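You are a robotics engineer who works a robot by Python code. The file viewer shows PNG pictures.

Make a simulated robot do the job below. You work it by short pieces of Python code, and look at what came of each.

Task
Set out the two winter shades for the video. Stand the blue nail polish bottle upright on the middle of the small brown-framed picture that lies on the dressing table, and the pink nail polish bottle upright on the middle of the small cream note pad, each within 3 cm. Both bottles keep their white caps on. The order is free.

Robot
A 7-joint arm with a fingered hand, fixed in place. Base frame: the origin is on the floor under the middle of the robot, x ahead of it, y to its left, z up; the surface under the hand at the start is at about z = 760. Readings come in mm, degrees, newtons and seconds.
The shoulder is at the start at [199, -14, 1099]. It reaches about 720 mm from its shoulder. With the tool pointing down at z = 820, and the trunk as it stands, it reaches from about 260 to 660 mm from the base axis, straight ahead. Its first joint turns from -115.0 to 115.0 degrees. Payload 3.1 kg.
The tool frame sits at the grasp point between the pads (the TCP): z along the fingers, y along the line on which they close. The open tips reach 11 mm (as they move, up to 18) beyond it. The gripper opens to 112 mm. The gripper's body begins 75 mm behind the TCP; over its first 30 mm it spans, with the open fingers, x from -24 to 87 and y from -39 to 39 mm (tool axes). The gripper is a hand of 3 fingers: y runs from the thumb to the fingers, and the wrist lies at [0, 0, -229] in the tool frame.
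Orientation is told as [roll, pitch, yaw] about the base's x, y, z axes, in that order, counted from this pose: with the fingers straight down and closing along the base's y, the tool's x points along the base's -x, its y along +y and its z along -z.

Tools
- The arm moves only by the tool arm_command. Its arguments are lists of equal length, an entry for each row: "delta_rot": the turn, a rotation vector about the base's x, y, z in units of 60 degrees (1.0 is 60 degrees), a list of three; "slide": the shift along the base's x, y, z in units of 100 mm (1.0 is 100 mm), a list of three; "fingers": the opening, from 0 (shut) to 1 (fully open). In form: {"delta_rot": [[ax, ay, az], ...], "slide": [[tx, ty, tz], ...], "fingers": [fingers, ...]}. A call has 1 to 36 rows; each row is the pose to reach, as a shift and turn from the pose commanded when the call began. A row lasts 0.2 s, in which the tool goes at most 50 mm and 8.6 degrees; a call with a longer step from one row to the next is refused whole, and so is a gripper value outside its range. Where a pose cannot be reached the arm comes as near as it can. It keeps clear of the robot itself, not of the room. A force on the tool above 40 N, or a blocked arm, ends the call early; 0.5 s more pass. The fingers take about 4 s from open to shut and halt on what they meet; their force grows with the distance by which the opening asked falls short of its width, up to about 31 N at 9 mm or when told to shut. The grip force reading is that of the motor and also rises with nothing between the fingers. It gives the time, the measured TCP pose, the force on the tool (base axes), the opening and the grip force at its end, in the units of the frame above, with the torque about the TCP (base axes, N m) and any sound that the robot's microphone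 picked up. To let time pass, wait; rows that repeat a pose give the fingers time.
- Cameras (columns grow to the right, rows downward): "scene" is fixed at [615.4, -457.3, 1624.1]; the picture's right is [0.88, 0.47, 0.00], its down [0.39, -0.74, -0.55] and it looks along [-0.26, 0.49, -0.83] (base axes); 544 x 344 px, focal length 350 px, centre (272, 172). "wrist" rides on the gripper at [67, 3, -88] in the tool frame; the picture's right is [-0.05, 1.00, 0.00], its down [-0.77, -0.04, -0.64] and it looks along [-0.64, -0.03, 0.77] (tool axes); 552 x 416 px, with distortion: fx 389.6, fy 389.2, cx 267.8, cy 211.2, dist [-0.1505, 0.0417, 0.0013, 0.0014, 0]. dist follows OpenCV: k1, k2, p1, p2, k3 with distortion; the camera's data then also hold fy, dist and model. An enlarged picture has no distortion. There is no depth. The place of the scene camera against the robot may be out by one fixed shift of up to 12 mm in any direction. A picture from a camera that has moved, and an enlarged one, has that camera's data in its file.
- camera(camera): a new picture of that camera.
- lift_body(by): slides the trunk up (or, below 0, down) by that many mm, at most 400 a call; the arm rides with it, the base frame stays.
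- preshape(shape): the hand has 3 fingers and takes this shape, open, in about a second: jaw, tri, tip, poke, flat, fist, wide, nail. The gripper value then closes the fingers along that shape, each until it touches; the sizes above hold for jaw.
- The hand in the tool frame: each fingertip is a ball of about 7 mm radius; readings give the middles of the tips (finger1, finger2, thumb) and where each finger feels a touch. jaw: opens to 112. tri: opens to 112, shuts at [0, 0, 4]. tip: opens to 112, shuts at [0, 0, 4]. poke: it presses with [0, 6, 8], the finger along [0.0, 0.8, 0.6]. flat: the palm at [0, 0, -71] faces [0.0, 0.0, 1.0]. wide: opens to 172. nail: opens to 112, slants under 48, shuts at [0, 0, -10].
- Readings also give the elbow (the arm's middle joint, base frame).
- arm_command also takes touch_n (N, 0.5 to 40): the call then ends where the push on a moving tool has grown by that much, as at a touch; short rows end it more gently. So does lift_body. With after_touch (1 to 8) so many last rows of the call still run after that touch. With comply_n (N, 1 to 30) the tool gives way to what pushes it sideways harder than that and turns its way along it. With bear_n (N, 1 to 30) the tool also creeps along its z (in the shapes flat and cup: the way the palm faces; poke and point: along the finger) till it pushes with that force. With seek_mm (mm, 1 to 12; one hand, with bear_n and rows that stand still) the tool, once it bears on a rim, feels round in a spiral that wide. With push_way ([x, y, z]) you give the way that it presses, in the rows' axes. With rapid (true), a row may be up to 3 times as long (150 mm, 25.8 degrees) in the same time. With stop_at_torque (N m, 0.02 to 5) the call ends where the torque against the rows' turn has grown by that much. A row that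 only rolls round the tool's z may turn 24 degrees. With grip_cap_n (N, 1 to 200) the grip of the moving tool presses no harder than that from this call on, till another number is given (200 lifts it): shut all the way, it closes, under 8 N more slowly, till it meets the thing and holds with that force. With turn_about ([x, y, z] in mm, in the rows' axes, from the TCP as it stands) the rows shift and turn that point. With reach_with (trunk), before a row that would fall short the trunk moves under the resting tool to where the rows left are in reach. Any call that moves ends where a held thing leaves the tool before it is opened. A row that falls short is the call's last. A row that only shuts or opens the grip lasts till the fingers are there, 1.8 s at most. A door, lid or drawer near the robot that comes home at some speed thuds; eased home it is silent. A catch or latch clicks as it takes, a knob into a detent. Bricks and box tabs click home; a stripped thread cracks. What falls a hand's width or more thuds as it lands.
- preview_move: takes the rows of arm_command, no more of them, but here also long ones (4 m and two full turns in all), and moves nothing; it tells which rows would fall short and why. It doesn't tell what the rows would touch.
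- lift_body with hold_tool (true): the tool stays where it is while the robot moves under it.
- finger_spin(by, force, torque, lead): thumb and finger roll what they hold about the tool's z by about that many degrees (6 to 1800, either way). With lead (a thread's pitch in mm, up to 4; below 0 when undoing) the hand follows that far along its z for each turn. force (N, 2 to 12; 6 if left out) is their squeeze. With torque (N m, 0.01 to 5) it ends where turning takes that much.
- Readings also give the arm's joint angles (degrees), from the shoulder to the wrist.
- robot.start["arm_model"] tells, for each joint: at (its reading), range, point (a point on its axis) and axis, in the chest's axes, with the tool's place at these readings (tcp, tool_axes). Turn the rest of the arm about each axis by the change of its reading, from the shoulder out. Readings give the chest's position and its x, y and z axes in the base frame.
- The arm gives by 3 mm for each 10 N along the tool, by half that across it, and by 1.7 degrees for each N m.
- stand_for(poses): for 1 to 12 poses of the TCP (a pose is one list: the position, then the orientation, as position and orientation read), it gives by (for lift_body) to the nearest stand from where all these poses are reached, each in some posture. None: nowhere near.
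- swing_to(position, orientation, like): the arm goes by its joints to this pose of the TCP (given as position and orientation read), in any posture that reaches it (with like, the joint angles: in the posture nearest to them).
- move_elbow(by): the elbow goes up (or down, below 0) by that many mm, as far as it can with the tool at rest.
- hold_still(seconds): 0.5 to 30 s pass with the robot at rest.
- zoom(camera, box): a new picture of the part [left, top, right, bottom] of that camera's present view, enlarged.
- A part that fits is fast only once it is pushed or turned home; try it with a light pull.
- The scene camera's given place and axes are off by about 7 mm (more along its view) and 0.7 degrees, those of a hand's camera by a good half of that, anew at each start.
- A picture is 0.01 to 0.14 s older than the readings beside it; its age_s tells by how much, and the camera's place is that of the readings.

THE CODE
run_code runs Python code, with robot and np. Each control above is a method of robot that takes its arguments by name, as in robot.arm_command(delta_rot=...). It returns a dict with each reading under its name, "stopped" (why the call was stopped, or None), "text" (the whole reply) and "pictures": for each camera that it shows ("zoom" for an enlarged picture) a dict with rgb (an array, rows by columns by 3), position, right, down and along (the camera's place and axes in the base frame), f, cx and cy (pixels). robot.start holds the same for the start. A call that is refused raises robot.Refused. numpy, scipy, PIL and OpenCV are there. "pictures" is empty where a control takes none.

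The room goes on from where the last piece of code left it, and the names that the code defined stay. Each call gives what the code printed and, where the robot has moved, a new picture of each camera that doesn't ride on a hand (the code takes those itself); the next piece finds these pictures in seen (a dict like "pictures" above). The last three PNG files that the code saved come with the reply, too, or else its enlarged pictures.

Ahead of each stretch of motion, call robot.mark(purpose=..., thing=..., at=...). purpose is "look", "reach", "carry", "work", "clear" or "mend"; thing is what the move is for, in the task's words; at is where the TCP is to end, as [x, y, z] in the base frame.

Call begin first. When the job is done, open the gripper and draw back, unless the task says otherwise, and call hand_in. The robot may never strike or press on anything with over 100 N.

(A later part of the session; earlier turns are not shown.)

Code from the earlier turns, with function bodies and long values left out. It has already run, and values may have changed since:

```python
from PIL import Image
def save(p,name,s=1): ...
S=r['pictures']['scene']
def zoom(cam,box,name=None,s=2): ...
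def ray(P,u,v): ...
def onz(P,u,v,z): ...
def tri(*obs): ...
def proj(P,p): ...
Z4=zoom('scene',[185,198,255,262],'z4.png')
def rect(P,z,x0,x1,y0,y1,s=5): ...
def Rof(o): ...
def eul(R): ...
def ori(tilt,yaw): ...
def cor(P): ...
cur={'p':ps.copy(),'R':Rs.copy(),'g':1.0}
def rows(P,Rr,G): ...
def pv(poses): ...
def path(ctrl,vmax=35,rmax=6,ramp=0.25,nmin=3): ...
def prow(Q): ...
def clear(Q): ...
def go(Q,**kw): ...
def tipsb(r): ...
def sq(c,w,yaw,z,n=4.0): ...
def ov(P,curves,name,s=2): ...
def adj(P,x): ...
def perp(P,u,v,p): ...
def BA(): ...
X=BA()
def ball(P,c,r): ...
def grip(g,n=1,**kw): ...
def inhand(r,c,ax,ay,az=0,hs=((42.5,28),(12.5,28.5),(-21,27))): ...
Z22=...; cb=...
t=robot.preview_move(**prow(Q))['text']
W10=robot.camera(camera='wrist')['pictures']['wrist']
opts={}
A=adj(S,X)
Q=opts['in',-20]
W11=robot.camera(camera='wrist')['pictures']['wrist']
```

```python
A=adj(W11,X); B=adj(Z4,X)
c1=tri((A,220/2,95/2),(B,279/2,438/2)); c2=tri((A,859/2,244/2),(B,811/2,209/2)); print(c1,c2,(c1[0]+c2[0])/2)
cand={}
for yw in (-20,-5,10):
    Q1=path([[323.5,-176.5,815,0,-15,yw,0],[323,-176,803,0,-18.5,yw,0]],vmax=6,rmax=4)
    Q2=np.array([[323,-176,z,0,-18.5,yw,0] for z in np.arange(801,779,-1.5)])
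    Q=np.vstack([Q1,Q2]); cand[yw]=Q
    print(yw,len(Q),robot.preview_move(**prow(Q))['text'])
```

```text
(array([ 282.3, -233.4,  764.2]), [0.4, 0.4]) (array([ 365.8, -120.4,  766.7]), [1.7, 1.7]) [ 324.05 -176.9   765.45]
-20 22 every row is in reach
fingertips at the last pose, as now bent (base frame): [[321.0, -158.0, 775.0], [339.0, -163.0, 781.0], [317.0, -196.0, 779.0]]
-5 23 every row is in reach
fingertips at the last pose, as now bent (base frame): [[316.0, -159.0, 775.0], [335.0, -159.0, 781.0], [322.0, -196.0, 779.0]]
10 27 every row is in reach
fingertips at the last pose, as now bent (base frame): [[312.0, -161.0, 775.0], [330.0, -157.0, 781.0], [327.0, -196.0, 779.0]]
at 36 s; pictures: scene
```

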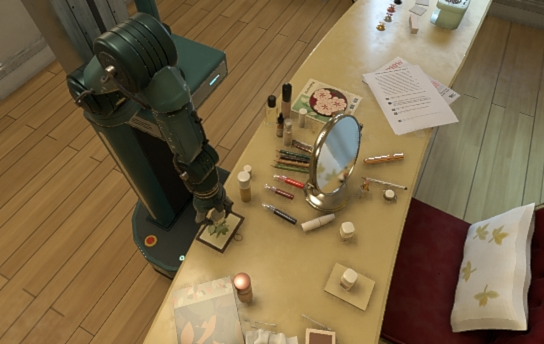

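```python
robot.mark(purpose='carry',thing='blue nail polish bottle',at=[324,-178,791])
r12=go(cand[-20],touch_n=2.5)
W12=robot.camera(camera='wrist')['pictures']['wrist']; save(W12,'w.png',2)
Z25=zoom('scene',[185,198,255,262],'z.png')
```

```text
t: 42.0
position: [323.0, -177.3, 789.8]
orientation: [0.2, -18.8, -19.8]
contact_force: [0.3, 0.1, -0.2]
ft_torque: [0.02, -0.01, 0.02]
finger_gap: 24.7
grip_force: 11.8
shape: jaw
fingertips: [[9.1, 18.2, 4.5], [-9.0, 18.2, 4.2], [-0.4, -18.7, 3.0]]
touch: [[7.5, 14.3, 4.1], [-9.4, 14.2, 4.5], [0.2, -14.3, 3.2]]
joint angles: [113.5, -107.8, 53.7, 124.5, -165.0, 16.9, 89.1]
elbow: [214.4, -150.4, 1232.3]
joints allow a turn about the tool's z of: [80.0, -260.0]
trunk travel left (down, up): [-697.0, 293.0]
chest position: [0.3, -0.2, 1120.2]
chest axes: [[1.0, 0.0, 0.0001], [0.0, 1.0, 0.0004], [-0.0001, -0.0004, 1.0]]
stopped in row 20: the force on the tool changed by as much as was asked; the commanded pose now lies on the row's line, as far along as the tool got
at 42 s; pictures: scene, w.png, z.png
```

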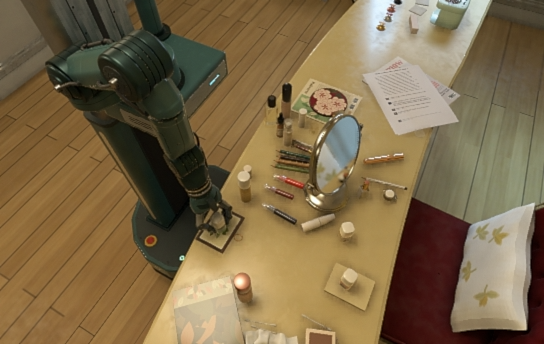

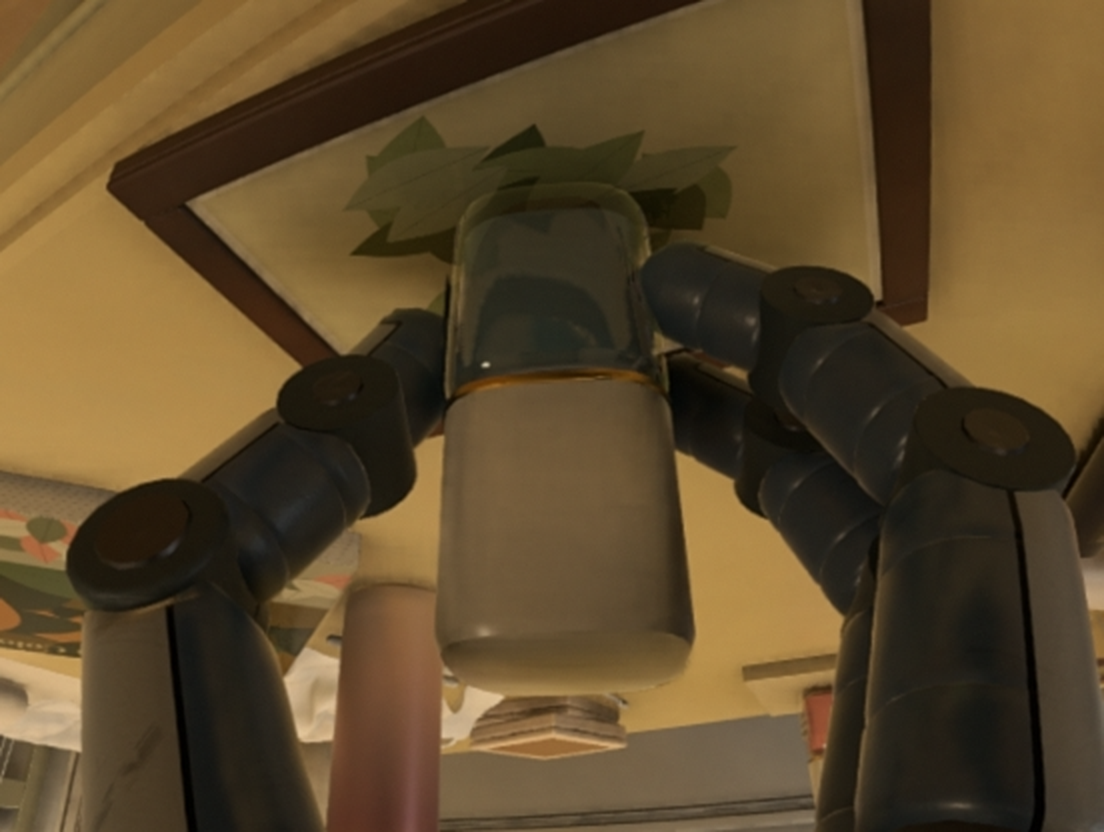

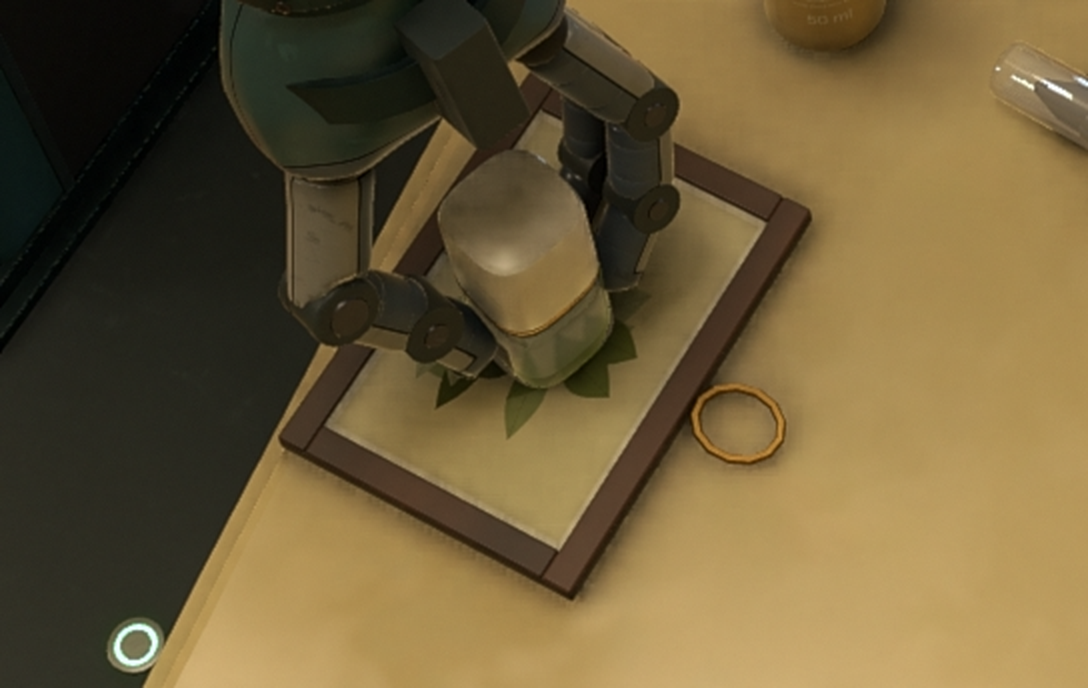

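```python
cur['p']=np.array([323,-176,788.]); cur['e']=np.array([0,-18.5,-20.]); cur['R']=Rof(cur['e'])
robot.mark(purpose='clear',thing='blue nail polish bottle',at=[362,-188,935])
g=62/112
r13=grip(g,1)
Q=path([[323,-176,870,0,-19,-20,g],[362,-187,935,0,-29,-20,0.8]],vmax=24,rmax=4)
t=robot.preview_move(**prow(Q))['text']; print(len(Q),t,clear(Q))
if 'every row' in t and r13['finger_gap']>55:
    r14=go(Q)
Z26=zoom('scene',[185,198,255,262],'z.png')
S2=robot.camera(camera='scene')['pictures']['scene']
Image.fromarray(np.hstack([np.asarray(P['rgb']).astype(np.uint8)[40:344,160:470] for P in (S,S2)])).resize((1550,760),Image.LANCZOS).save('cmp.png')
Z27=zoom('scene',[280,100,400,220],'z6.png')
```

```text
t: 43.4
position: [323.0, -177.5, 789.7]
orientation: [0.2, -18.8, -19.8]
contact_force: [0.6, -0.3, 0.5]
mean force: [0.09, 0.0, 0.28]
ft_torque: [-0.01, 0.02, -0.01]
finger_gap: 61.1
grip_force: 0.0
shape: jaw
fingertips: [[9.4, 36.7, 4.3], [-9.5, 37.7, 5.4], [-0.5, -38.2, 3.5]]
joint angles: [113.4, -107.8, 53.7, 124.4, -165.0, 16.9, 89.0]
elbow: [214.4, -150.4, 1232.3]
joints allow a turn about the tool's z of: [80.0, -260.0]
trunk travel left (down, up): [-697.0, 293.0]
chest position: [0.3, -0.2, 1120.2]
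chest axes: [[1.0, 0.0, 0.0001], [0.0, 1.0, 0.0004], [-0.0001, -0.0004, 1.0]]
9 every row is in reach
fingertips at the last pose, as now bent (base frame): [[368.0, -151.0, 927.0], [385.0, -157.0, 936.0], [351.0, -225.0, 932.0]] [185, 183, 181, 174, 165, 157, 151, 145, 143]
t: 45.7
position: [360.9, -189.6, 935.6]
orientation: [-0.2, -28.8, -19.9]
contact_force: [-0.1, 0.0, -0.4]
ft_torque: [0.04, -0.01, -0.03]
finger_gap: 89.7
grip_force: 0.0
shape: jaw
fingertips: [[10.1, 51.5, 5.6], [-10.1, 51.5, 5.6], [0.2, -52.1, 4.2]]
joint angles: [94.9, -91.8, 16.0, 143.0, -129.2, 10.6, 54.5]
elbow: [148.6, -145.4, 1335.3]
joints allow a turn about the tool's z of: [150.0, -230.0]
trunk travel left (down, up): [-697.0, 293.0]
chest position: [0.4, -0.3, 1119.8]
chest axes: [[1.0, 0.0, 0.0], [0.0, 1.0, 0.0004], [0.0, -0.0004, 1.0]]
at 46 s; pictures: scene, z.png, cmp.png, z6.png
```

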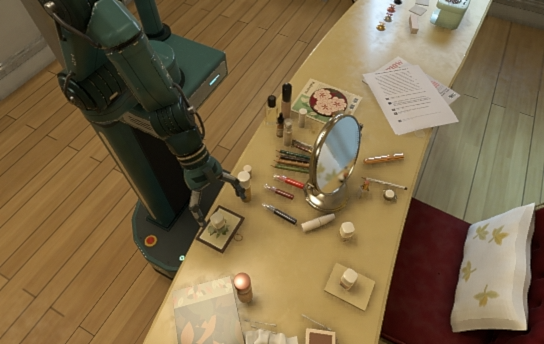

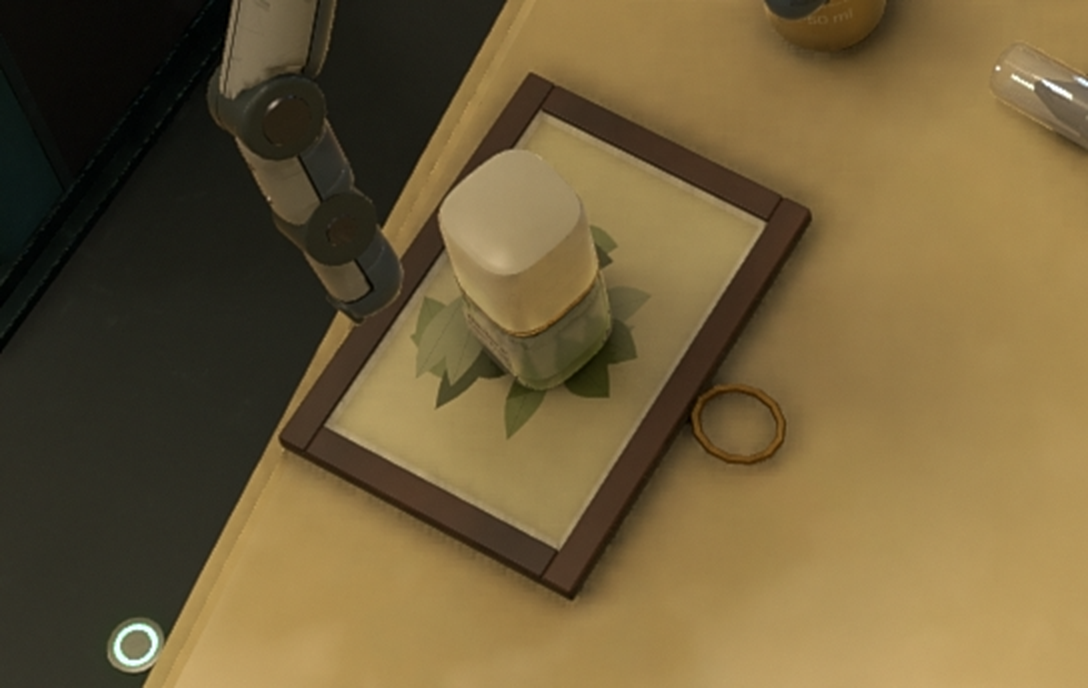

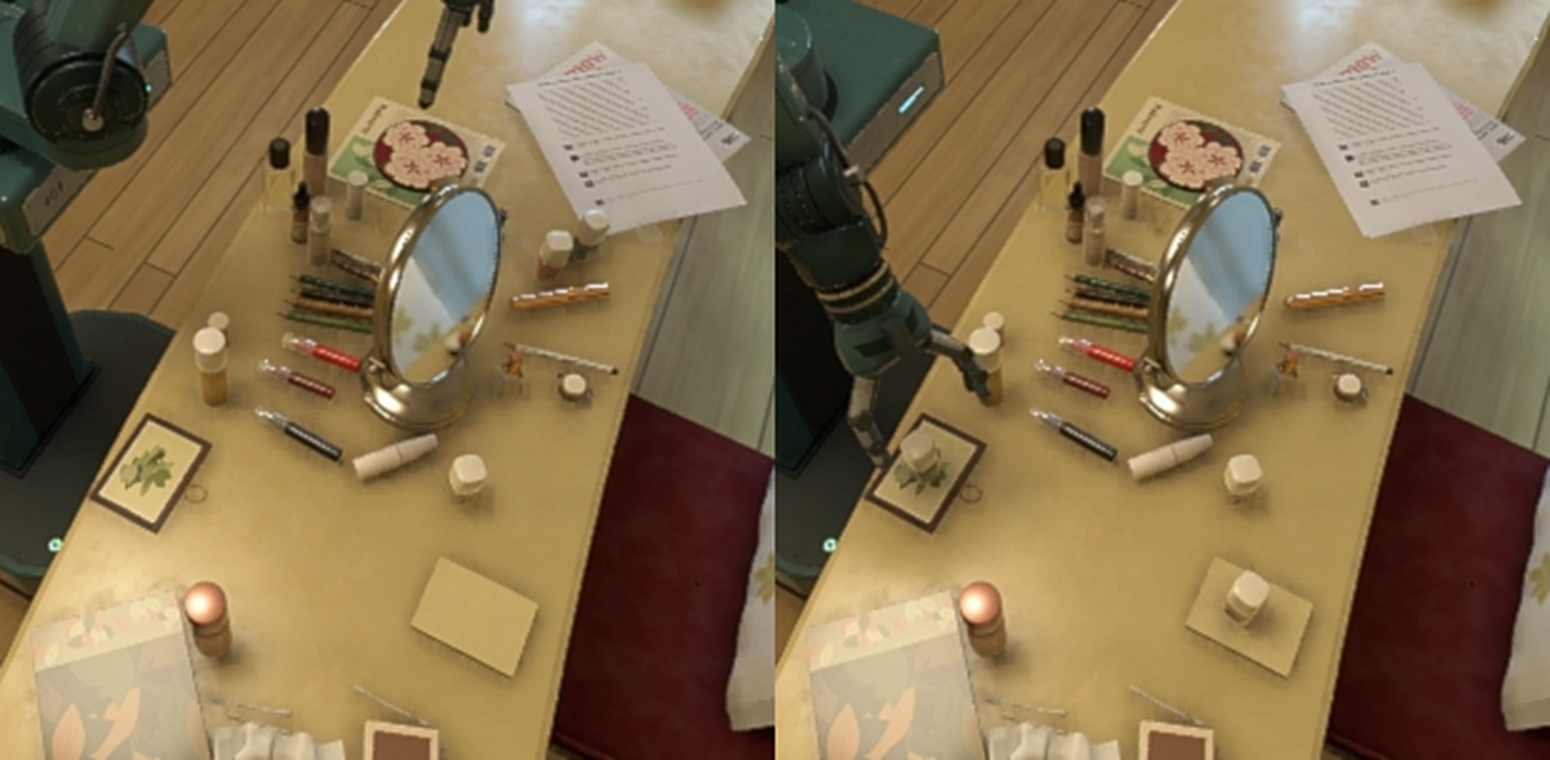

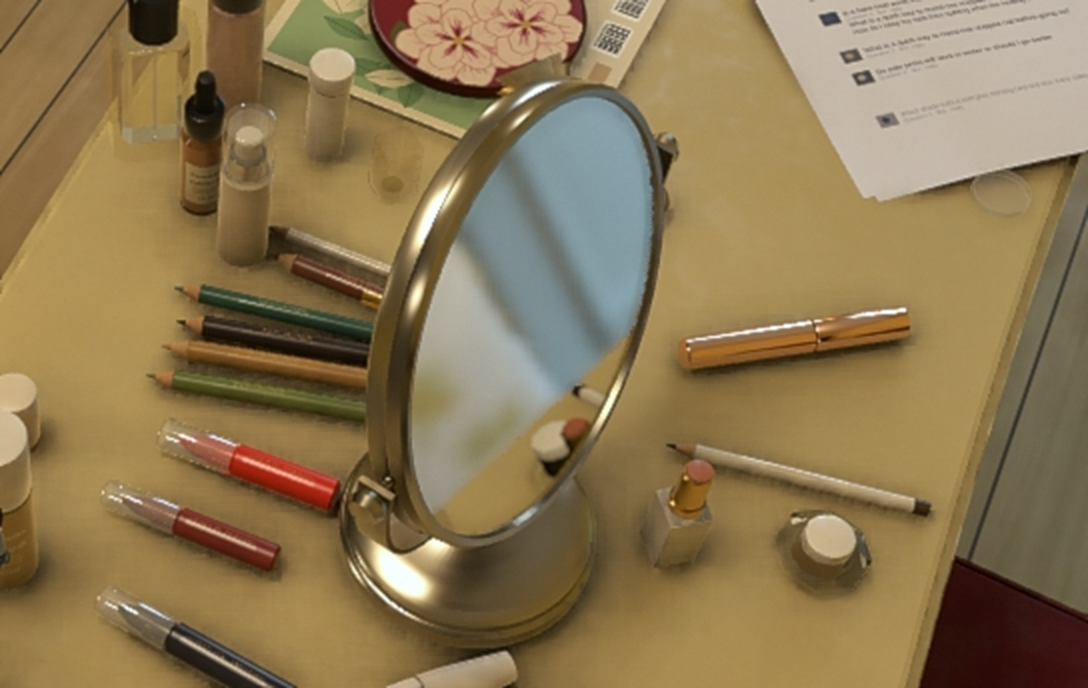

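```python
b=onz(adj(Z26,X),513/2,212/2,831); fc=np.mean([onz(adj(Z26,X),u/2,v/2,766) for u,v in [(531,72),(811,209),(573,594),(279,438)]],0)
p=onz(adj(Z22,X),553/2,226/2,834); pc=np.mean([onz(adj(Z22,X),u/2,v/2,769) for u,v in [(392,81),(822,290),(709,610),(263,382)]],0)
print('blue off',np.linalg.norm((b-fc)[:2]),'pink off',np.linalg.norm((p-pc)[:2]))
Z28=zoom('scene',[312,255,388,318],'z.png')
```

```text
blue off 1.969679950593175 pink off 11.177861908015647
at 46 s; pictures: z.png
```

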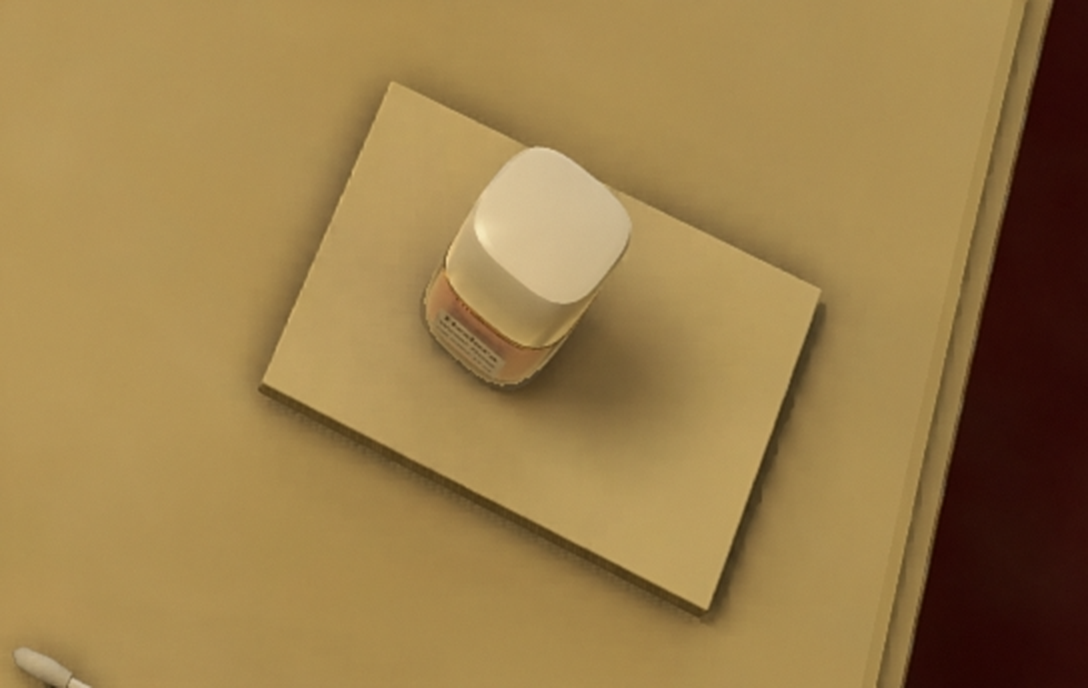

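Request:
hand_in()

```text
Handed in.
```

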